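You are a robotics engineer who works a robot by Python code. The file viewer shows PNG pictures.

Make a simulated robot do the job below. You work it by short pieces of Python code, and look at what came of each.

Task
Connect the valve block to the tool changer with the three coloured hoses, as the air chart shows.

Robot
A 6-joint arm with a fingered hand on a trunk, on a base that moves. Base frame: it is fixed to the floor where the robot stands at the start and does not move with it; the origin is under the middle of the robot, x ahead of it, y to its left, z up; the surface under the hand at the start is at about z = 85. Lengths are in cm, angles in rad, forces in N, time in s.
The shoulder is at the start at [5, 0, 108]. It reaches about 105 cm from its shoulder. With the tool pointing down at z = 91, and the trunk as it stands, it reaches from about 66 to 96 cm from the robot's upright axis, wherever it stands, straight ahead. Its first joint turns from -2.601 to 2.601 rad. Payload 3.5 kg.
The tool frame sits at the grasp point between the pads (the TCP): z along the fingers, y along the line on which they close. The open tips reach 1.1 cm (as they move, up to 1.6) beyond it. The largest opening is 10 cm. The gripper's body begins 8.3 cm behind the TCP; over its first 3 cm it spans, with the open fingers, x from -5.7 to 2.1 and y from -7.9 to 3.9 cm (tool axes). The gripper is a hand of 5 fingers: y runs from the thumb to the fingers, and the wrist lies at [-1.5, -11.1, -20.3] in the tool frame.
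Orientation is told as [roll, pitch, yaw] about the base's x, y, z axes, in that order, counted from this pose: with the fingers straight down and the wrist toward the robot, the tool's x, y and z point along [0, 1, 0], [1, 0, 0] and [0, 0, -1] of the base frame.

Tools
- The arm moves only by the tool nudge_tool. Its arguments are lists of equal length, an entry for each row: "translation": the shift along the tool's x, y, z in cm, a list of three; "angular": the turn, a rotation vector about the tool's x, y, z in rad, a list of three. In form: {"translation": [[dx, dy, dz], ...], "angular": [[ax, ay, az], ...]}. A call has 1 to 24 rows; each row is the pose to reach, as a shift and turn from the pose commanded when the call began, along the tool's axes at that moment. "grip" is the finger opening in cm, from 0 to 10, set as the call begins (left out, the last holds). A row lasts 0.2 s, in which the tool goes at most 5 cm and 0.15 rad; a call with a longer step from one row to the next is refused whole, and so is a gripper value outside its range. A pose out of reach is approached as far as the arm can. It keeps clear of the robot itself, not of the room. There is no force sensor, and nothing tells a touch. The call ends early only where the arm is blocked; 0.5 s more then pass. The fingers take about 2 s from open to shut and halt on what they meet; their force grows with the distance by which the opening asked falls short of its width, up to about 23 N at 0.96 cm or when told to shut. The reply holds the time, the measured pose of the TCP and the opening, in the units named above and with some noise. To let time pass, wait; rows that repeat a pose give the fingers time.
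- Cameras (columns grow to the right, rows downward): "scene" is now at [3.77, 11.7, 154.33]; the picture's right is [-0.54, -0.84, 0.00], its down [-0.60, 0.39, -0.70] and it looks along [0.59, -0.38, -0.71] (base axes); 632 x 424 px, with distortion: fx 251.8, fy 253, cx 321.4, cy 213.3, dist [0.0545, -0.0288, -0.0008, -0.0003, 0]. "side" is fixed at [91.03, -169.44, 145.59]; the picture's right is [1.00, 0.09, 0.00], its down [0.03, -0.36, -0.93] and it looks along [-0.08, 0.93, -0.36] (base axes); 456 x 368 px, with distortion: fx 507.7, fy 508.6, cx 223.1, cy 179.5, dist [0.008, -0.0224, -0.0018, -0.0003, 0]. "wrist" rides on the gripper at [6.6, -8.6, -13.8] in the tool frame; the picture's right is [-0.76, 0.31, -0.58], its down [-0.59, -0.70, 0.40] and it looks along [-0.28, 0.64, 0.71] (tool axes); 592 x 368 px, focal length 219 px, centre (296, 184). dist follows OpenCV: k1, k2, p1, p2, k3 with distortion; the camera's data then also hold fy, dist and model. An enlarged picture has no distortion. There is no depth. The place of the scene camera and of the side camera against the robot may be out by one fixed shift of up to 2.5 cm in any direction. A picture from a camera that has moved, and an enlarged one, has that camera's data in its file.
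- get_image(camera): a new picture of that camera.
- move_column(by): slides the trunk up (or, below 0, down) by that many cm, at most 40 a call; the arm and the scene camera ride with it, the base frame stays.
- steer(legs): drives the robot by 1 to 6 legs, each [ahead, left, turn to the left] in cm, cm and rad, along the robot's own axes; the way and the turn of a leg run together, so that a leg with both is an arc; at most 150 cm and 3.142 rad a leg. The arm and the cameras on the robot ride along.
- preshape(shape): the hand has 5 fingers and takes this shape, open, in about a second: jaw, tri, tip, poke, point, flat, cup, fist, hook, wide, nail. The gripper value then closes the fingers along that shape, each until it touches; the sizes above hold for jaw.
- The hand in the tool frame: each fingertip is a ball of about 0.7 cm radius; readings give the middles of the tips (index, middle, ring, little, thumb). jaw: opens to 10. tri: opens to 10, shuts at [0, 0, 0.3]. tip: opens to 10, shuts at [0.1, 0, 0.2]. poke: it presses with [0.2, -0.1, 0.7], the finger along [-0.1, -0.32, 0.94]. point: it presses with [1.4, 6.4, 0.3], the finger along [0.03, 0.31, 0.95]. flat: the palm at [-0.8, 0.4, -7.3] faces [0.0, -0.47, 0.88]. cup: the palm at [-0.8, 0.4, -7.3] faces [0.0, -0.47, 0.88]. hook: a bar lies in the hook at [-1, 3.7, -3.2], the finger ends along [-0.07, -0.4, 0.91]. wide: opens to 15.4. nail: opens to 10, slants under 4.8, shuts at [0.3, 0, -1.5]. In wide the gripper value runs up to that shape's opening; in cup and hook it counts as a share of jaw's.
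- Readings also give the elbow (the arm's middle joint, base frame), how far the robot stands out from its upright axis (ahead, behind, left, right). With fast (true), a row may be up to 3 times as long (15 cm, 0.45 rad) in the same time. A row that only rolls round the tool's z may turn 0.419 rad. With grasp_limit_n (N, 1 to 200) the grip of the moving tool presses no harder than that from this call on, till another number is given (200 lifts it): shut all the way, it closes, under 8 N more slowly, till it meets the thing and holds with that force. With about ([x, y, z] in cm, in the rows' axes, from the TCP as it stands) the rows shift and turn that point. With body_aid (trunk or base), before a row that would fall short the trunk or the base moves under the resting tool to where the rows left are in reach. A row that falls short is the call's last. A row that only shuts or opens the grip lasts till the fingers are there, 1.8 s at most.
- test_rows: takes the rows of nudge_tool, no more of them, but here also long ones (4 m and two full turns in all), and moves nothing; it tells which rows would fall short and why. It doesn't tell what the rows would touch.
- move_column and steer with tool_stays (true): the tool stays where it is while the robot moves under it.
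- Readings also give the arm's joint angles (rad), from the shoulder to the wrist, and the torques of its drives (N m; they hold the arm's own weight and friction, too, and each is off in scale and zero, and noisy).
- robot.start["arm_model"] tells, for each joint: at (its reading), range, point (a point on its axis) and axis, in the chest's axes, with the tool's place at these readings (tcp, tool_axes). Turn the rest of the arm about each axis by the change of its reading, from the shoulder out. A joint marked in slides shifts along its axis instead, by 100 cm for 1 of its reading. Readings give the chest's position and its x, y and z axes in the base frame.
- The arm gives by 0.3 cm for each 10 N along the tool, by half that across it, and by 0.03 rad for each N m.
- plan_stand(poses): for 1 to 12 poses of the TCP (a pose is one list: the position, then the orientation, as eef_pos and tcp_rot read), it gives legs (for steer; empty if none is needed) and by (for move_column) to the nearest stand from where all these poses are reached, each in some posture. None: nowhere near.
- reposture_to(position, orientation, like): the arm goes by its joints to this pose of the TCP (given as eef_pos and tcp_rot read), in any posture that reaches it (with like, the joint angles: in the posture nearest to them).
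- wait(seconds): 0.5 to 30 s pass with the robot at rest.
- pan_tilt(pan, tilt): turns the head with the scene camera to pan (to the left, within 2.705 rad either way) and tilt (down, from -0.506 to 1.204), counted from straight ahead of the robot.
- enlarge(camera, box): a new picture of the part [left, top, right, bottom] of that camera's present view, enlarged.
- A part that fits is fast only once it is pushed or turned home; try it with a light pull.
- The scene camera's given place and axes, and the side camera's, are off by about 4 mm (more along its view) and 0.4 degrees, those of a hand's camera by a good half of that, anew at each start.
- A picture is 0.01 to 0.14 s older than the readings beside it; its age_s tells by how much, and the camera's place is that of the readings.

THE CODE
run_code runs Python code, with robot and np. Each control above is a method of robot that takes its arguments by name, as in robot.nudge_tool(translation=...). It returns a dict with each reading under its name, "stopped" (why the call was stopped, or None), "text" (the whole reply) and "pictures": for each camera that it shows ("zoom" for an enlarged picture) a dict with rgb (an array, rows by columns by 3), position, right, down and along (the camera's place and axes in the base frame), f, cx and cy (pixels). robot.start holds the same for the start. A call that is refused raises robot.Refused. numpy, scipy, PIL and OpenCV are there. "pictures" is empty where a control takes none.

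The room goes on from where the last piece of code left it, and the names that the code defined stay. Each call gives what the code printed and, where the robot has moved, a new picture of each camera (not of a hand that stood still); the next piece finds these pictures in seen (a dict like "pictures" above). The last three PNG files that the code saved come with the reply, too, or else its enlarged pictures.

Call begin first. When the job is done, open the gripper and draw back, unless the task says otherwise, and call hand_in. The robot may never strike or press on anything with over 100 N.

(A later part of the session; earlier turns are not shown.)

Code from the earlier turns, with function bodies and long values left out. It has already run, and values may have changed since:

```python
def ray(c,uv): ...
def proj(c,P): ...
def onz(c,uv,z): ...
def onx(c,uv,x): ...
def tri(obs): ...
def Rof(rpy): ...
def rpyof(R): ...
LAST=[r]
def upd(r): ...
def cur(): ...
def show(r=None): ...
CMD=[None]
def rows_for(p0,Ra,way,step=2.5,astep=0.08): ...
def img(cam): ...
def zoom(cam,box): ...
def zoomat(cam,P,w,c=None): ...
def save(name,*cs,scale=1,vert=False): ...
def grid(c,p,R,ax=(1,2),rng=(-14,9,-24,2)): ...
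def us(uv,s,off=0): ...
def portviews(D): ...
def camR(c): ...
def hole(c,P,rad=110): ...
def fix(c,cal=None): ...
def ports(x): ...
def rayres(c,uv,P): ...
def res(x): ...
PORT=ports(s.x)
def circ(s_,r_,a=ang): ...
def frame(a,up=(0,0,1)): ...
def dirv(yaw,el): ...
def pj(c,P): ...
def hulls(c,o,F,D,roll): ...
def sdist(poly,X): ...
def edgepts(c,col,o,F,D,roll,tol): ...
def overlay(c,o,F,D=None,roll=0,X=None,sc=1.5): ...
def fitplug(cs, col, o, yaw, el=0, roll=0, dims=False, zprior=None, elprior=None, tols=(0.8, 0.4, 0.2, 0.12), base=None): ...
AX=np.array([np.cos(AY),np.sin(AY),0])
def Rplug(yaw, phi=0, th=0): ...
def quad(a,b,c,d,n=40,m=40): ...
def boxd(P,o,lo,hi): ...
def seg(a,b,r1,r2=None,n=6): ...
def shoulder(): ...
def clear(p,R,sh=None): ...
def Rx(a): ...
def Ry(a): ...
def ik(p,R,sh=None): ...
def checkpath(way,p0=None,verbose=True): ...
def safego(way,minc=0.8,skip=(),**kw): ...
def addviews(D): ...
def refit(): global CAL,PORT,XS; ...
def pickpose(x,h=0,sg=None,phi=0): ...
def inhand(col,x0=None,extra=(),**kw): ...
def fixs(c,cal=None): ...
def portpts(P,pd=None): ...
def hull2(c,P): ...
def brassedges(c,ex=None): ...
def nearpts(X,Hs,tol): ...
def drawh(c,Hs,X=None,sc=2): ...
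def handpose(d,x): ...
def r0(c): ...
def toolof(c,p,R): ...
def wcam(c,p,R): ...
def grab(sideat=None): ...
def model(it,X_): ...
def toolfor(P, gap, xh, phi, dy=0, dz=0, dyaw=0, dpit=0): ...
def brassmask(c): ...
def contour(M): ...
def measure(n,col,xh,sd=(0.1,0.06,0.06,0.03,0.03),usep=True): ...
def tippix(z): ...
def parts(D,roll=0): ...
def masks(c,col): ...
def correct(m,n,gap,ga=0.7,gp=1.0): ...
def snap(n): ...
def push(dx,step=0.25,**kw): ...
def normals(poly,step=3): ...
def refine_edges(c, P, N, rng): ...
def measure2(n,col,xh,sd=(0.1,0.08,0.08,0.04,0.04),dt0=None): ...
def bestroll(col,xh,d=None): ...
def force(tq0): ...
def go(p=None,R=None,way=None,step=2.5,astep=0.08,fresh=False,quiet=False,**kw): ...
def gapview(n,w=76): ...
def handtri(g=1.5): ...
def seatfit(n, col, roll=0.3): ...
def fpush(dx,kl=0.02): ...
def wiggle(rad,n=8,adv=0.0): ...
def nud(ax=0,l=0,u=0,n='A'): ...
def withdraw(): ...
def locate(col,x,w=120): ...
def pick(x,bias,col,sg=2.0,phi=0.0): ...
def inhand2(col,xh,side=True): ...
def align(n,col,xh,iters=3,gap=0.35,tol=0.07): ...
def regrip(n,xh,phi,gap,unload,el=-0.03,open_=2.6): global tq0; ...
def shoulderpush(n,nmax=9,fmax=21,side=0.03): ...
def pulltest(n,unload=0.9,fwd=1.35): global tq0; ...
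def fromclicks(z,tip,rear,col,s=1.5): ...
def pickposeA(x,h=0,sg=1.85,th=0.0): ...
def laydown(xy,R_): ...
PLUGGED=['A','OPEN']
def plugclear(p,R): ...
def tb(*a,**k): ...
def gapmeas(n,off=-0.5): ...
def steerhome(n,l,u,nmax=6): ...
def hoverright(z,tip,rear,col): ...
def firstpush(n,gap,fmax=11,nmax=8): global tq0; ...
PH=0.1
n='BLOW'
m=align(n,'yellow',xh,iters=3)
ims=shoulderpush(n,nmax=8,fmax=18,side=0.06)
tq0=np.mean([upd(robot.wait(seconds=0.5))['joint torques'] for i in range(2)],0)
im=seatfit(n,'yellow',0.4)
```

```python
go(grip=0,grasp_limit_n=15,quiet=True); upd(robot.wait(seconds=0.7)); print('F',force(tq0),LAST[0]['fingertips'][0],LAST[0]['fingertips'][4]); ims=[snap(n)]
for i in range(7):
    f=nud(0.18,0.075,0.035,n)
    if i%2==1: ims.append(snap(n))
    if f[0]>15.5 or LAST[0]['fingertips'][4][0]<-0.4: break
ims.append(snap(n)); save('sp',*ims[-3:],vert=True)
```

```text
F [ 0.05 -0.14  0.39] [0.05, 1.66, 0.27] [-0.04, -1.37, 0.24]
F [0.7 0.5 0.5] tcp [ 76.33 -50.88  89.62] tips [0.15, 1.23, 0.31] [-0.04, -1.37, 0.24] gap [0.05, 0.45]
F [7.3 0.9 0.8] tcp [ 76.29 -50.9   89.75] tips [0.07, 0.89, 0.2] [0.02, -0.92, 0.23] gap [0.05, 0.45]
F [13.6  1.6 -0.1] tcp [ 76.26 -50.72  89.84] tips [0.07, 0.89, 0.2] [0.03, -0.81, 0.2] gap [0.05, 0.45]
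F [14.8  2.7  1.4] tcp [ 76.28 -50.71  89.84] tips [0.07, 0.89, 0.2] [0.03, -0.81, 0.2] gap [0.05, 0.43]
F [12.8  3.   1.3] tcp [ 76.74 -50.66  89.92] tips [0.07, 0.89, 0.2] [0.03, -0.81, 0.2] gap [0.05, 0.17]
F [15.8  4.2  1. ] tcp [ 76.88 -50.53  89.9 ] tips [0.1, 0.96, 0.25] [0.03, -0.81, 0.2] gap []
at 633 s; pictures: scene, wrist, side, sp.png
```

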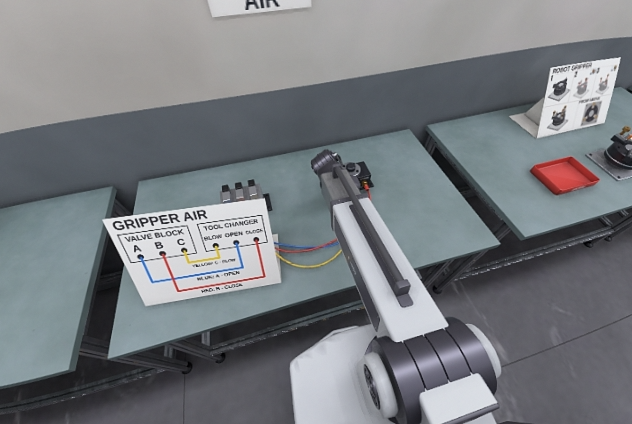

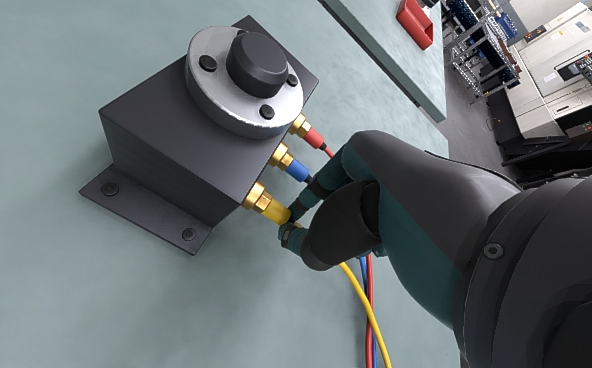

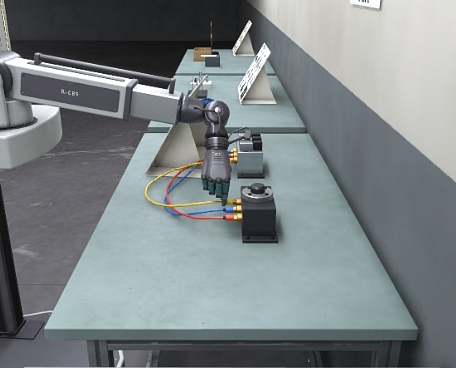

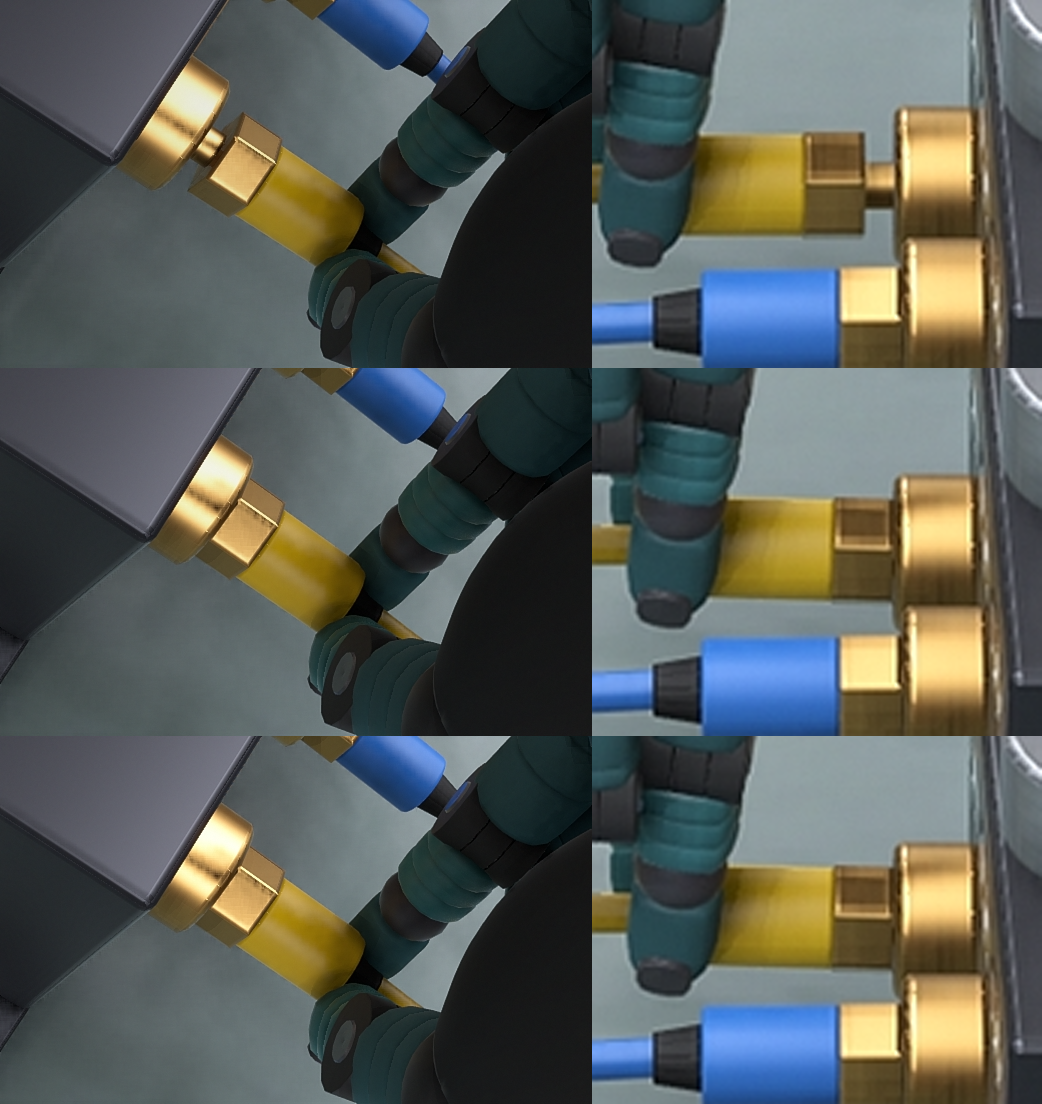

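```python
ims=[]
for i in range(4):
    f=nud(0.13,-0.04,-0.02,n); ims.append(snap(n))
    if f[0]>21.5: break
save('sp',*ims[-2:],vert=True); save('gv',gapview(n))
```

```text
F [17.8  3.1  2.3] tcp [ 76.91 -50.58  89.9 ] tips [0.1, 0.96, 0.25] [0.03, -0.81, 0.2] gap []
F [22.4  4.3  1.2] tcp [ 76.94 -50.74  89.84] tips [0.1, 0.96, 0.25] [-0.09, -0.82, 0.22] gap []
at 634 s; pictures: scene, wrist, side, sp.png, gv.png
```

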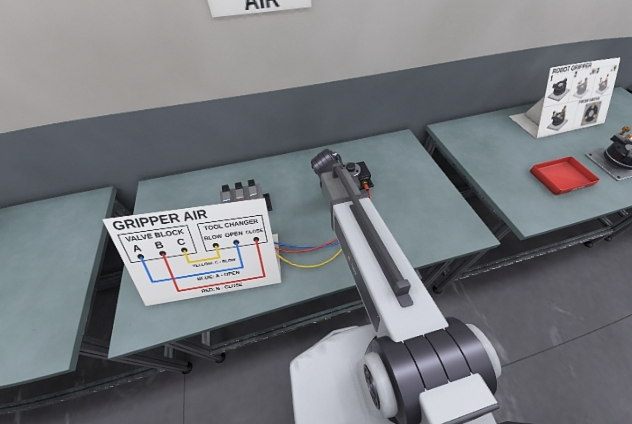

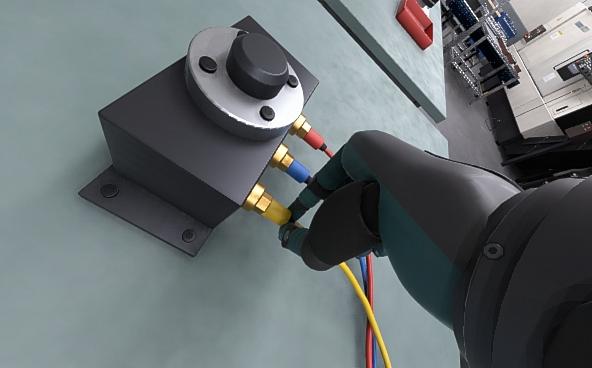

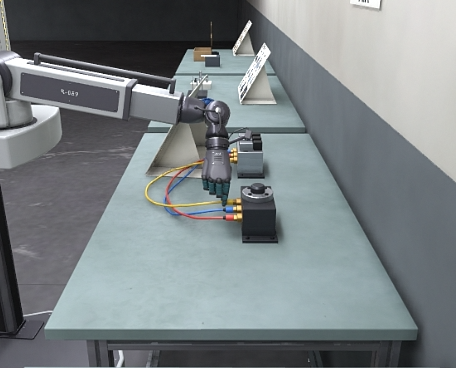

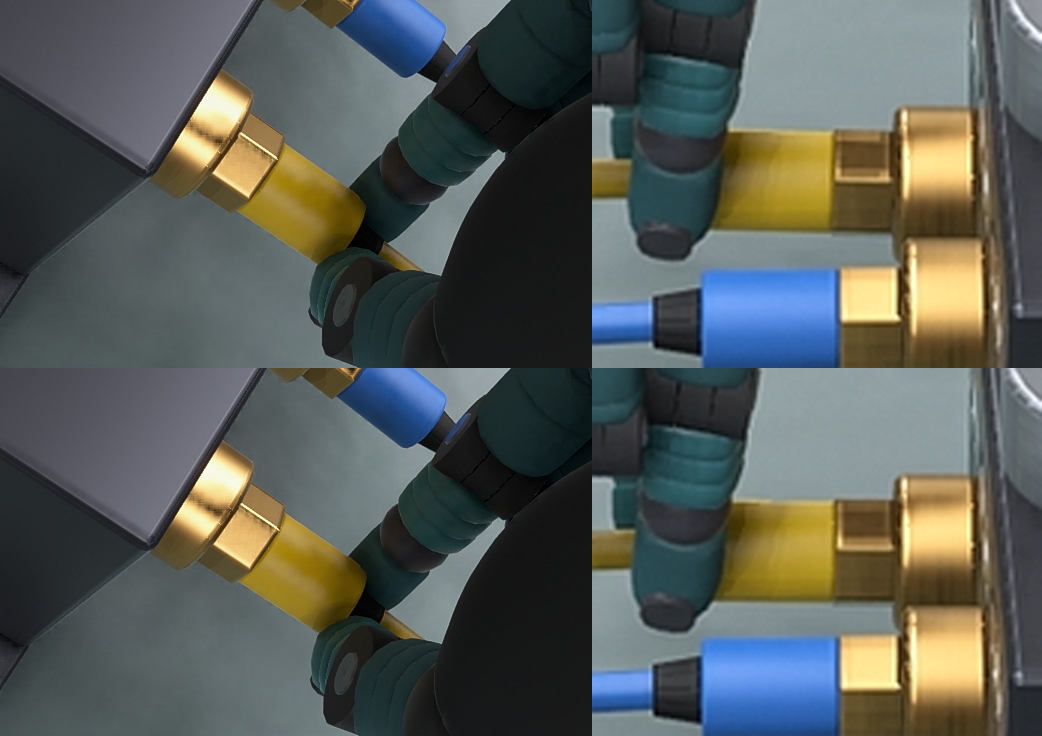

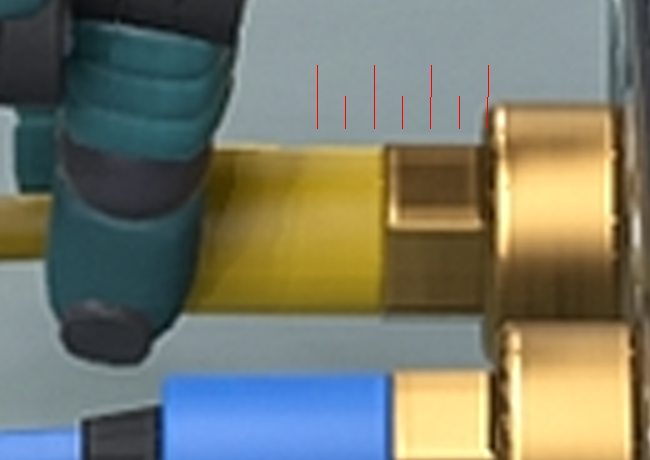

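```python
f=nud(-0.9,-0.15,-0.06,n); tot=0.9
for i in range(6):
    f=nud(-0.15,0,0,n); tot+=0.15
    if f[0]<-4.5: break
print(tot); save('sp',snap(n)); save('gv',gapview(n))
```

```text
F [-1.1 -0.1  0.6] tcp [ 76.8  -50.75  89.77] tips [0.05, 0.88, 0.21] [0.05, -0.78, 0.21] gap []
F [-4.1  0.  -0.2] tcp [ 76.76 -50.75  89.76] tips [0.05, 0.88, 0.21] [0.05, -0.78, 0.21] gap []
F [-4.6  0.  -0.1] tcp [ 76.62 -50.65  89.67] tips [0.3, 0.9, 0.19] [0.13, -0.77, 0.15] gap []
1.2
at 636 s; pictures: scene, wrist, side, sp.png, gv.png
```

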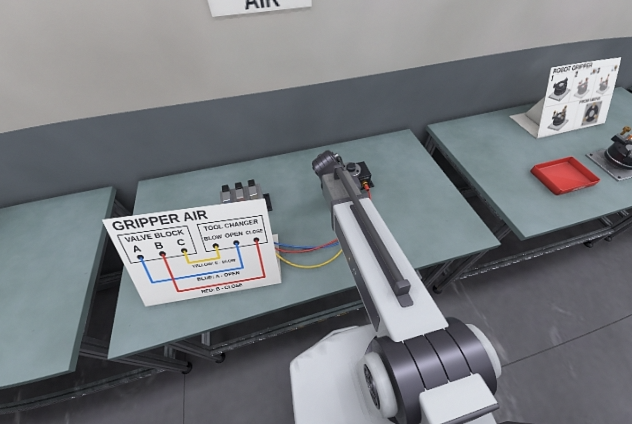

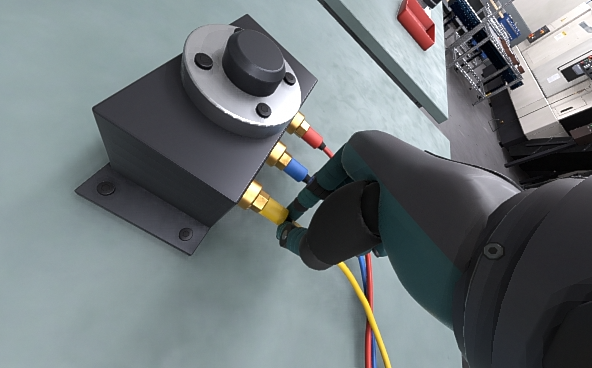

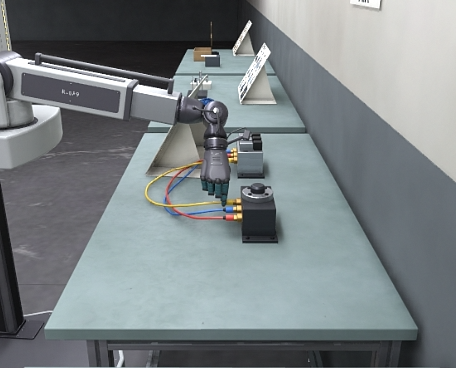

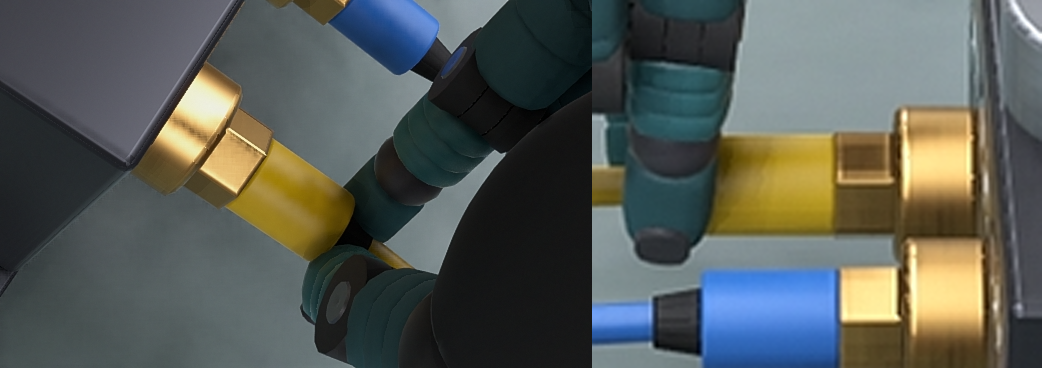

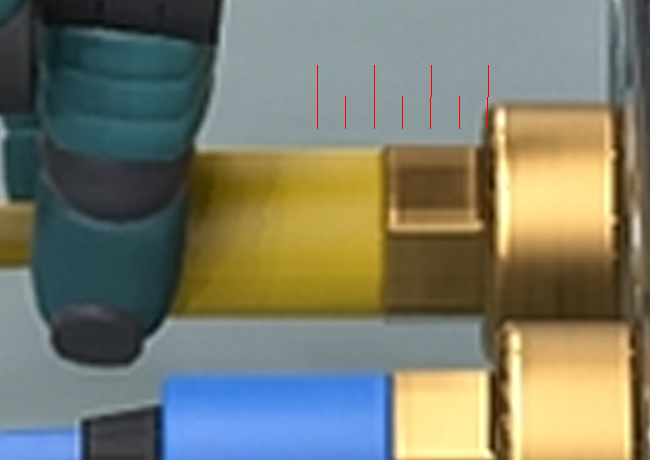

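```python
nud(0.25,0,0,n); go(grip=2.5,grasp_limit_n=200,quiet=True)
p0,Ra=CMD[0]
safego([(p0-3*Ra[:,2]-0.3*AX,Ra),(p0-14*Ra[:,2]-AX,Ra)],skip=('ports',),step=1.2); PLUGGED.append('BLOW')
safego([(np.array([80,-52,112.]),Rplug(0.2,0.1)),(np.array([70,-68,118.]),Rplug(0.2,0.1))],step=3,grip=8)
upd(robot.wait(seconds=3))
a=zoomat('side',PORT['B']+[-2,0,0],56); b=zoomat('side',PORT['OPEN']+[-2,0,0],70)
save('fin_side',a,b,scale=1.6)
a=zoomat('scene',PORT['OPEN']+[0,0,1],75); b=zoomat('scene',PORT['B']+[0,0,2],75)
save('fin_scene',b,a)
c=zoom('scene',[95,185,295,319]); save('fin_chart',c,scale=1.3)
```

```text
F [-0.6  1.5  1.3] tcp [ 76.74 -50.79  89.78] tips [0.13, 0.93, 0.25] [0.13, -0.77, 0.15] gap []
{'h-chart': 15.91, 'table': 4.65, 'vb': 23.86, 'tc': 3.45, 'ports': 3.01, 'beam': 14.98, 'wall': 29.76} 
 L,el,q5,q6,q7 min [55.93 -0.17 -0.56 -1.57  1.52] max [57.93  0.06 -0.54 -1.39  1.66]
t 640.8 pos [79.79, -45.04, 103.7] rot [0.028, 0.099, -1.478] gap 2.31 q [-0.042, 1.628, 0.0, 0.08, -0.545, -1.574, 1.52] stop None
{'h-chart': 21.84, 'table': 18.64, 'vb': 33.31, 'tc': 9.17, 'ports': 9.0, 'beam': 18.64, 'wall': 31.13} 
 L,el,q5,q6,q7 min [53.25  0.07 -0.54 -1.6   0.88] max [57.25  0.34 -0.43 -1.57  1.49]
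t 643.6 pos [69.89, -67.92, 118.04] rot [0.002, 0.102, -1.368] gap 8.03 q [0.424, 1.908, 0.0, 0.051, -0.433, -1.571, 0.876] stop None
at 647 s; pictures: scene, wrist, side, fin_side.png, fin_scene.png, fin_chart.png
```

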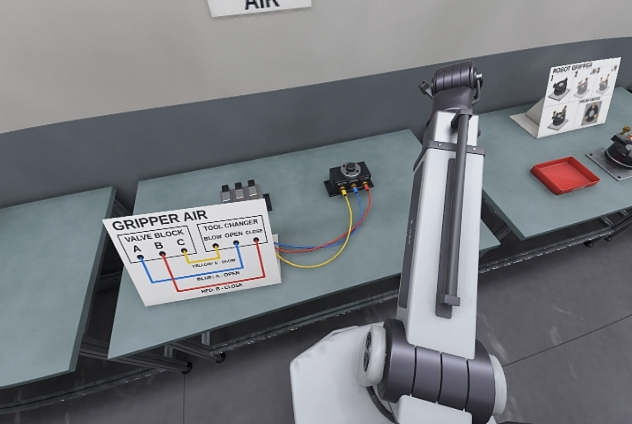

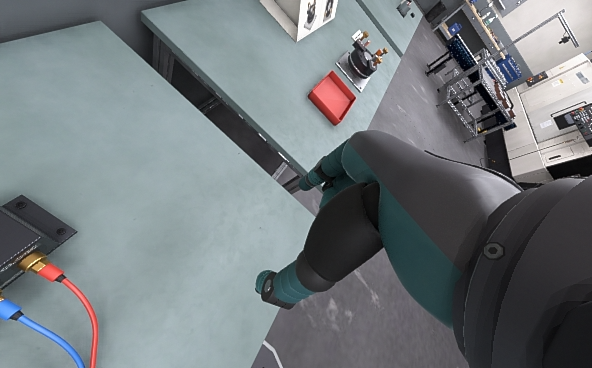

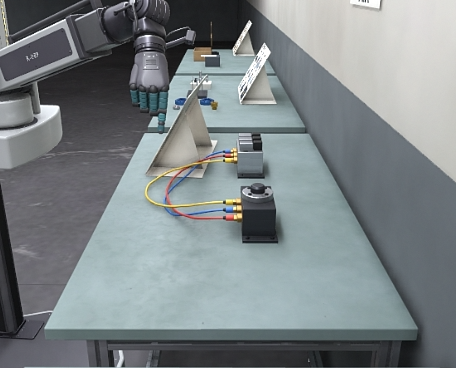

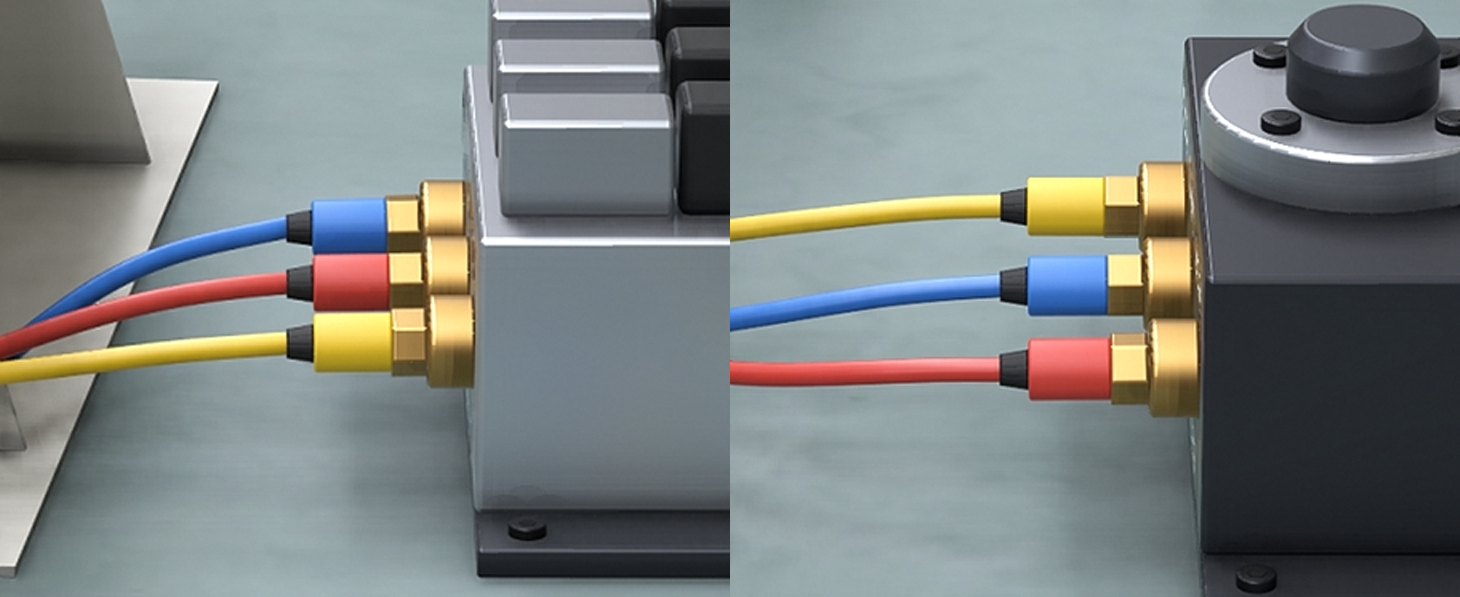

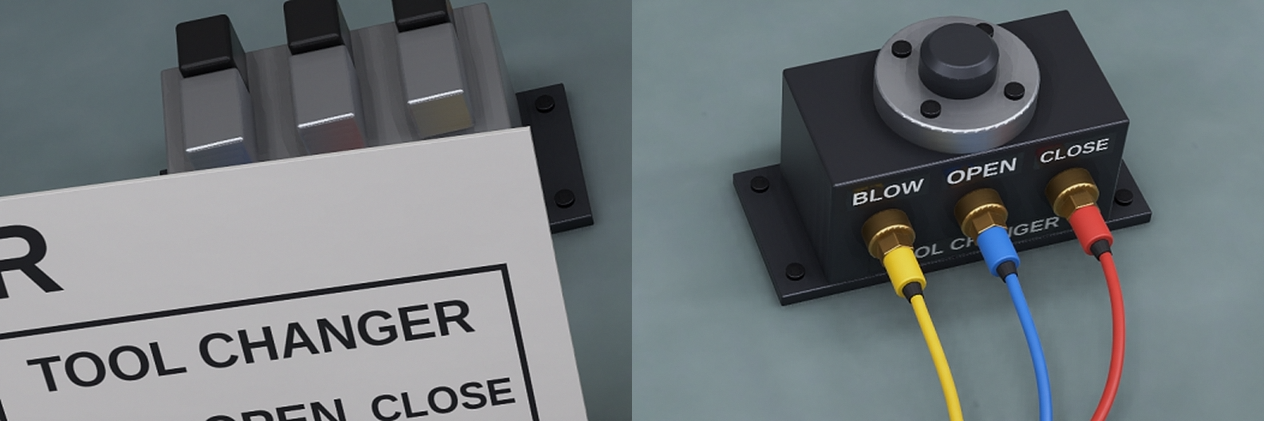

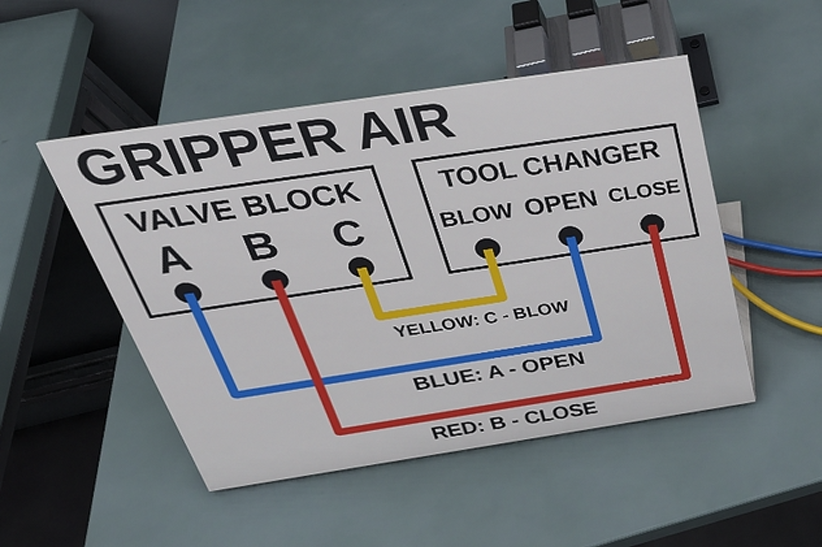

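```python
go(grip=10,quiet=True)
r=upd(robot.steer(legs=[[0,-30,0]])); CMD[0]=None; print(r['stopped'])
upd(robot.pan_tilt(pan=0.6,tilt=0.85))
b=zoomat('scene',PORT['B']+[0,0,1],60); save('fin_valve',b,scale=1.5)
s0=np.array(robot.start['pictures']['side']['rgb'])[40:260,110:330]; s1=np.array(img('side')['rgb'])[40:260,110:330]
save('cmp',s0,s1,scale=3)
save('gaps',np.hstack([gapview(k)[120:340,250:] for k in ['A','B','C']]),np.hstack([gapview(k)[120:340,250:] for k in ['BLOW','OPEN','CLOSE']]),vert=True)
print(LAST[0]['eef_pos'],LAST[0]['finger_gap'])
```

```text
None
[70.06, -97.15, 118.02] 10.01
at 651 s; pictures: scene, wrist, side, fin_valve.png, cmp.png, gaps.png
```

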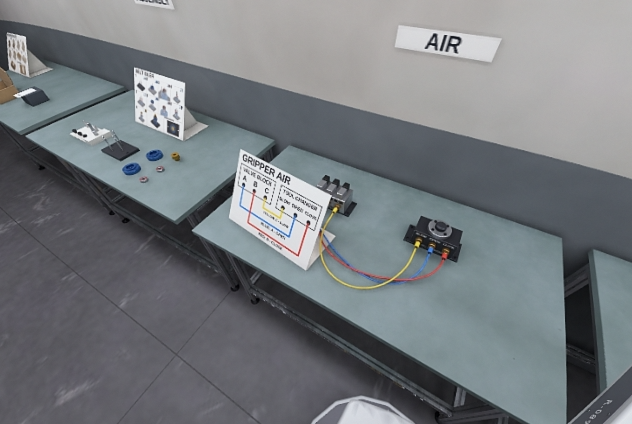

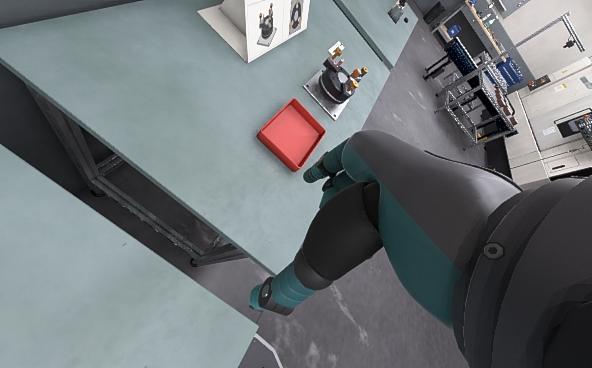

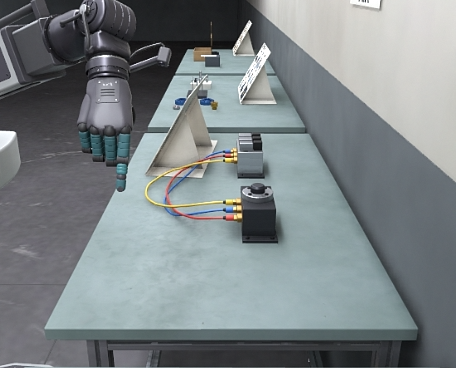

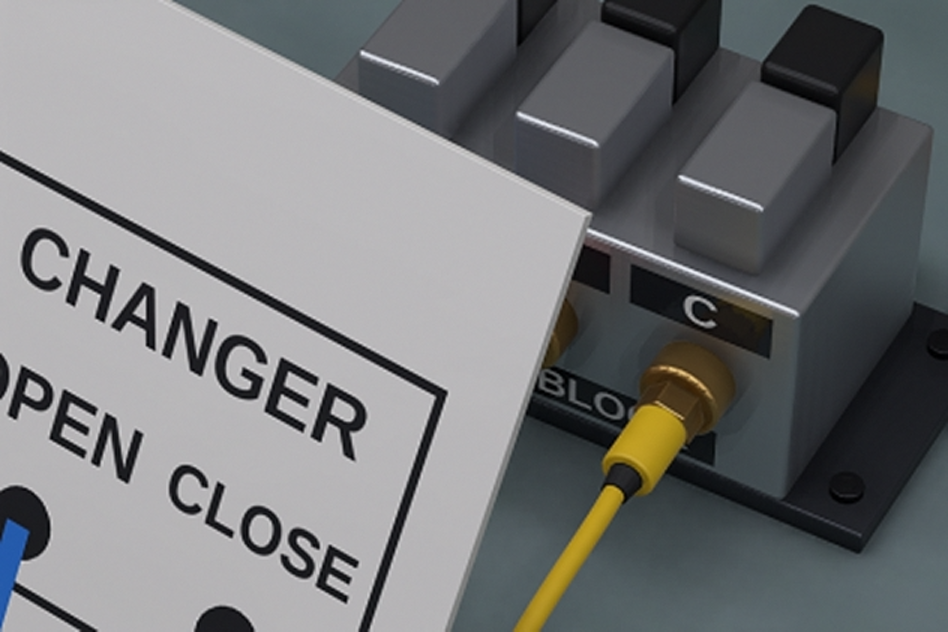

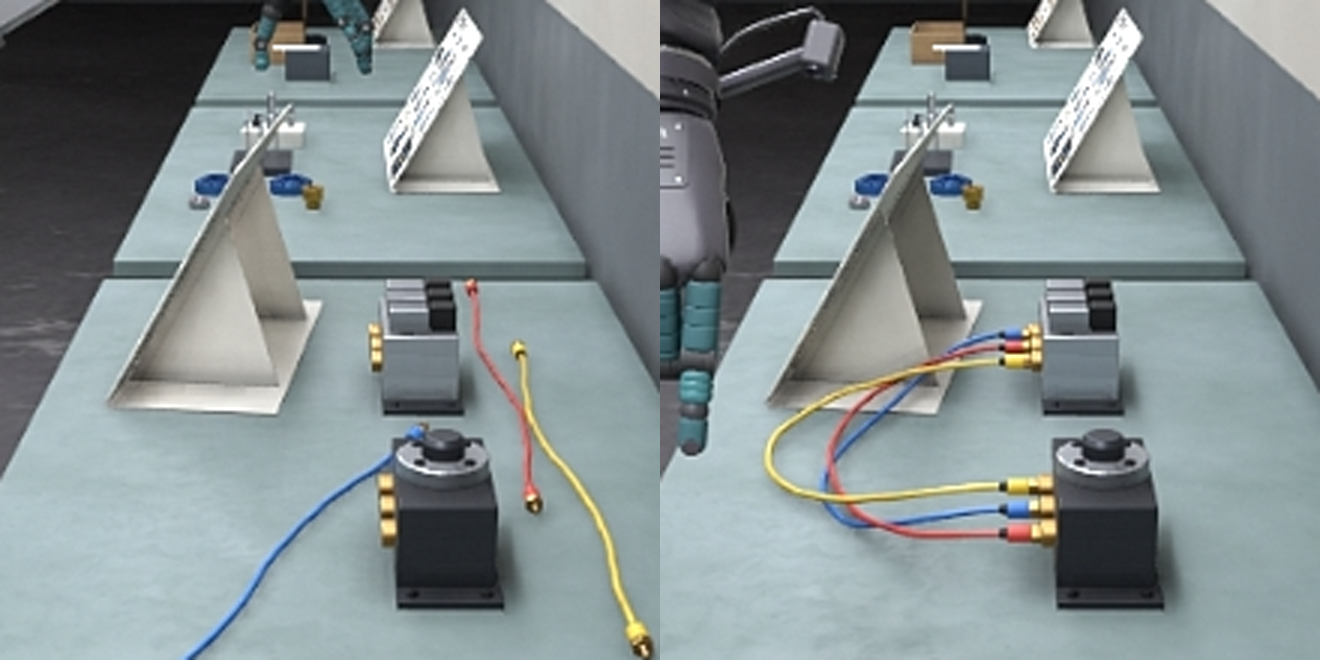

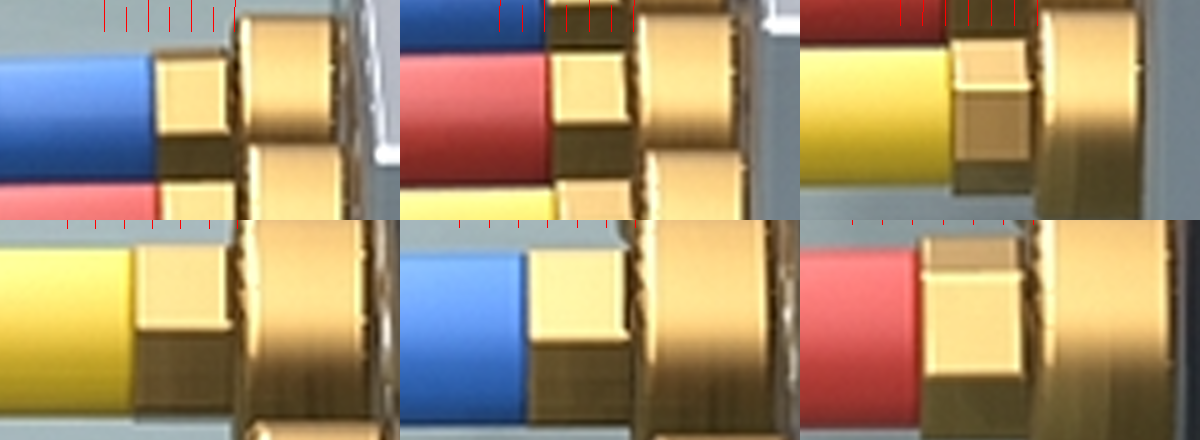

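```python
r=upd(robot.steer(legs=[[0,-28,0]])); CMD[0]=None; print(r['stopped'])
upd(robot.pan_tilt(pan=0.85,tilt=0.7))
b=zoomat('scene',PORT['B']+[0,0,1],48); save('fin_valve',b,scale=1.5)
```

```text
None
at 655 s; pictures: scene, wrist, side, fin_valve.png
```

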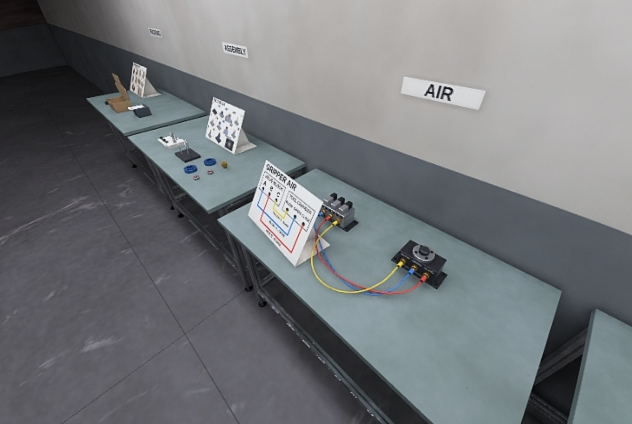

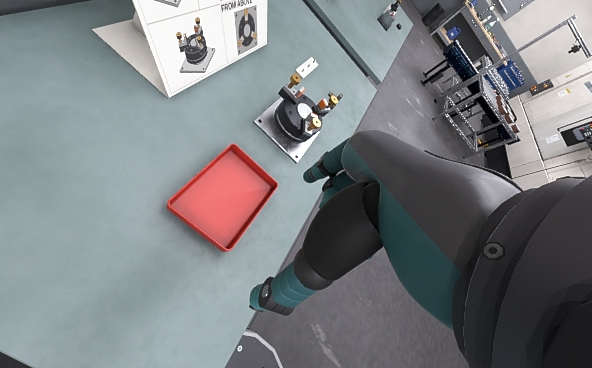

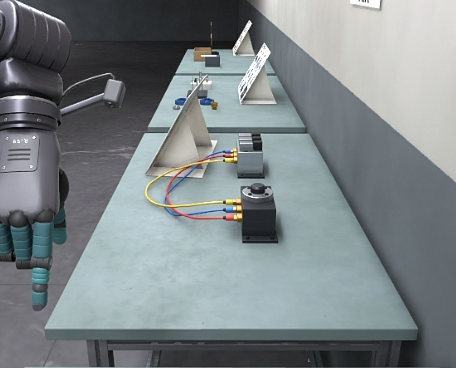

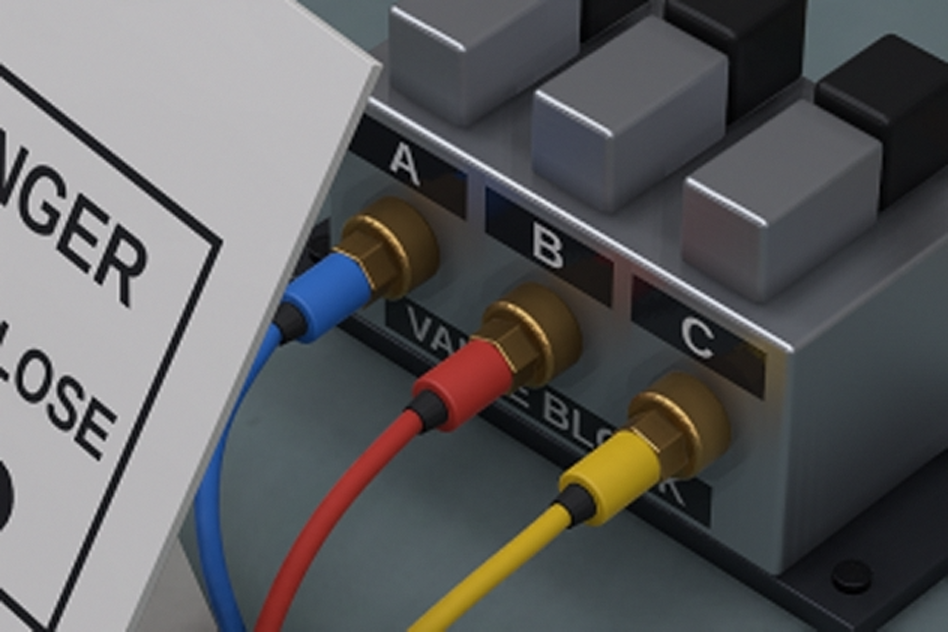

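Request:
hand_in()

```text
Handed in.
```

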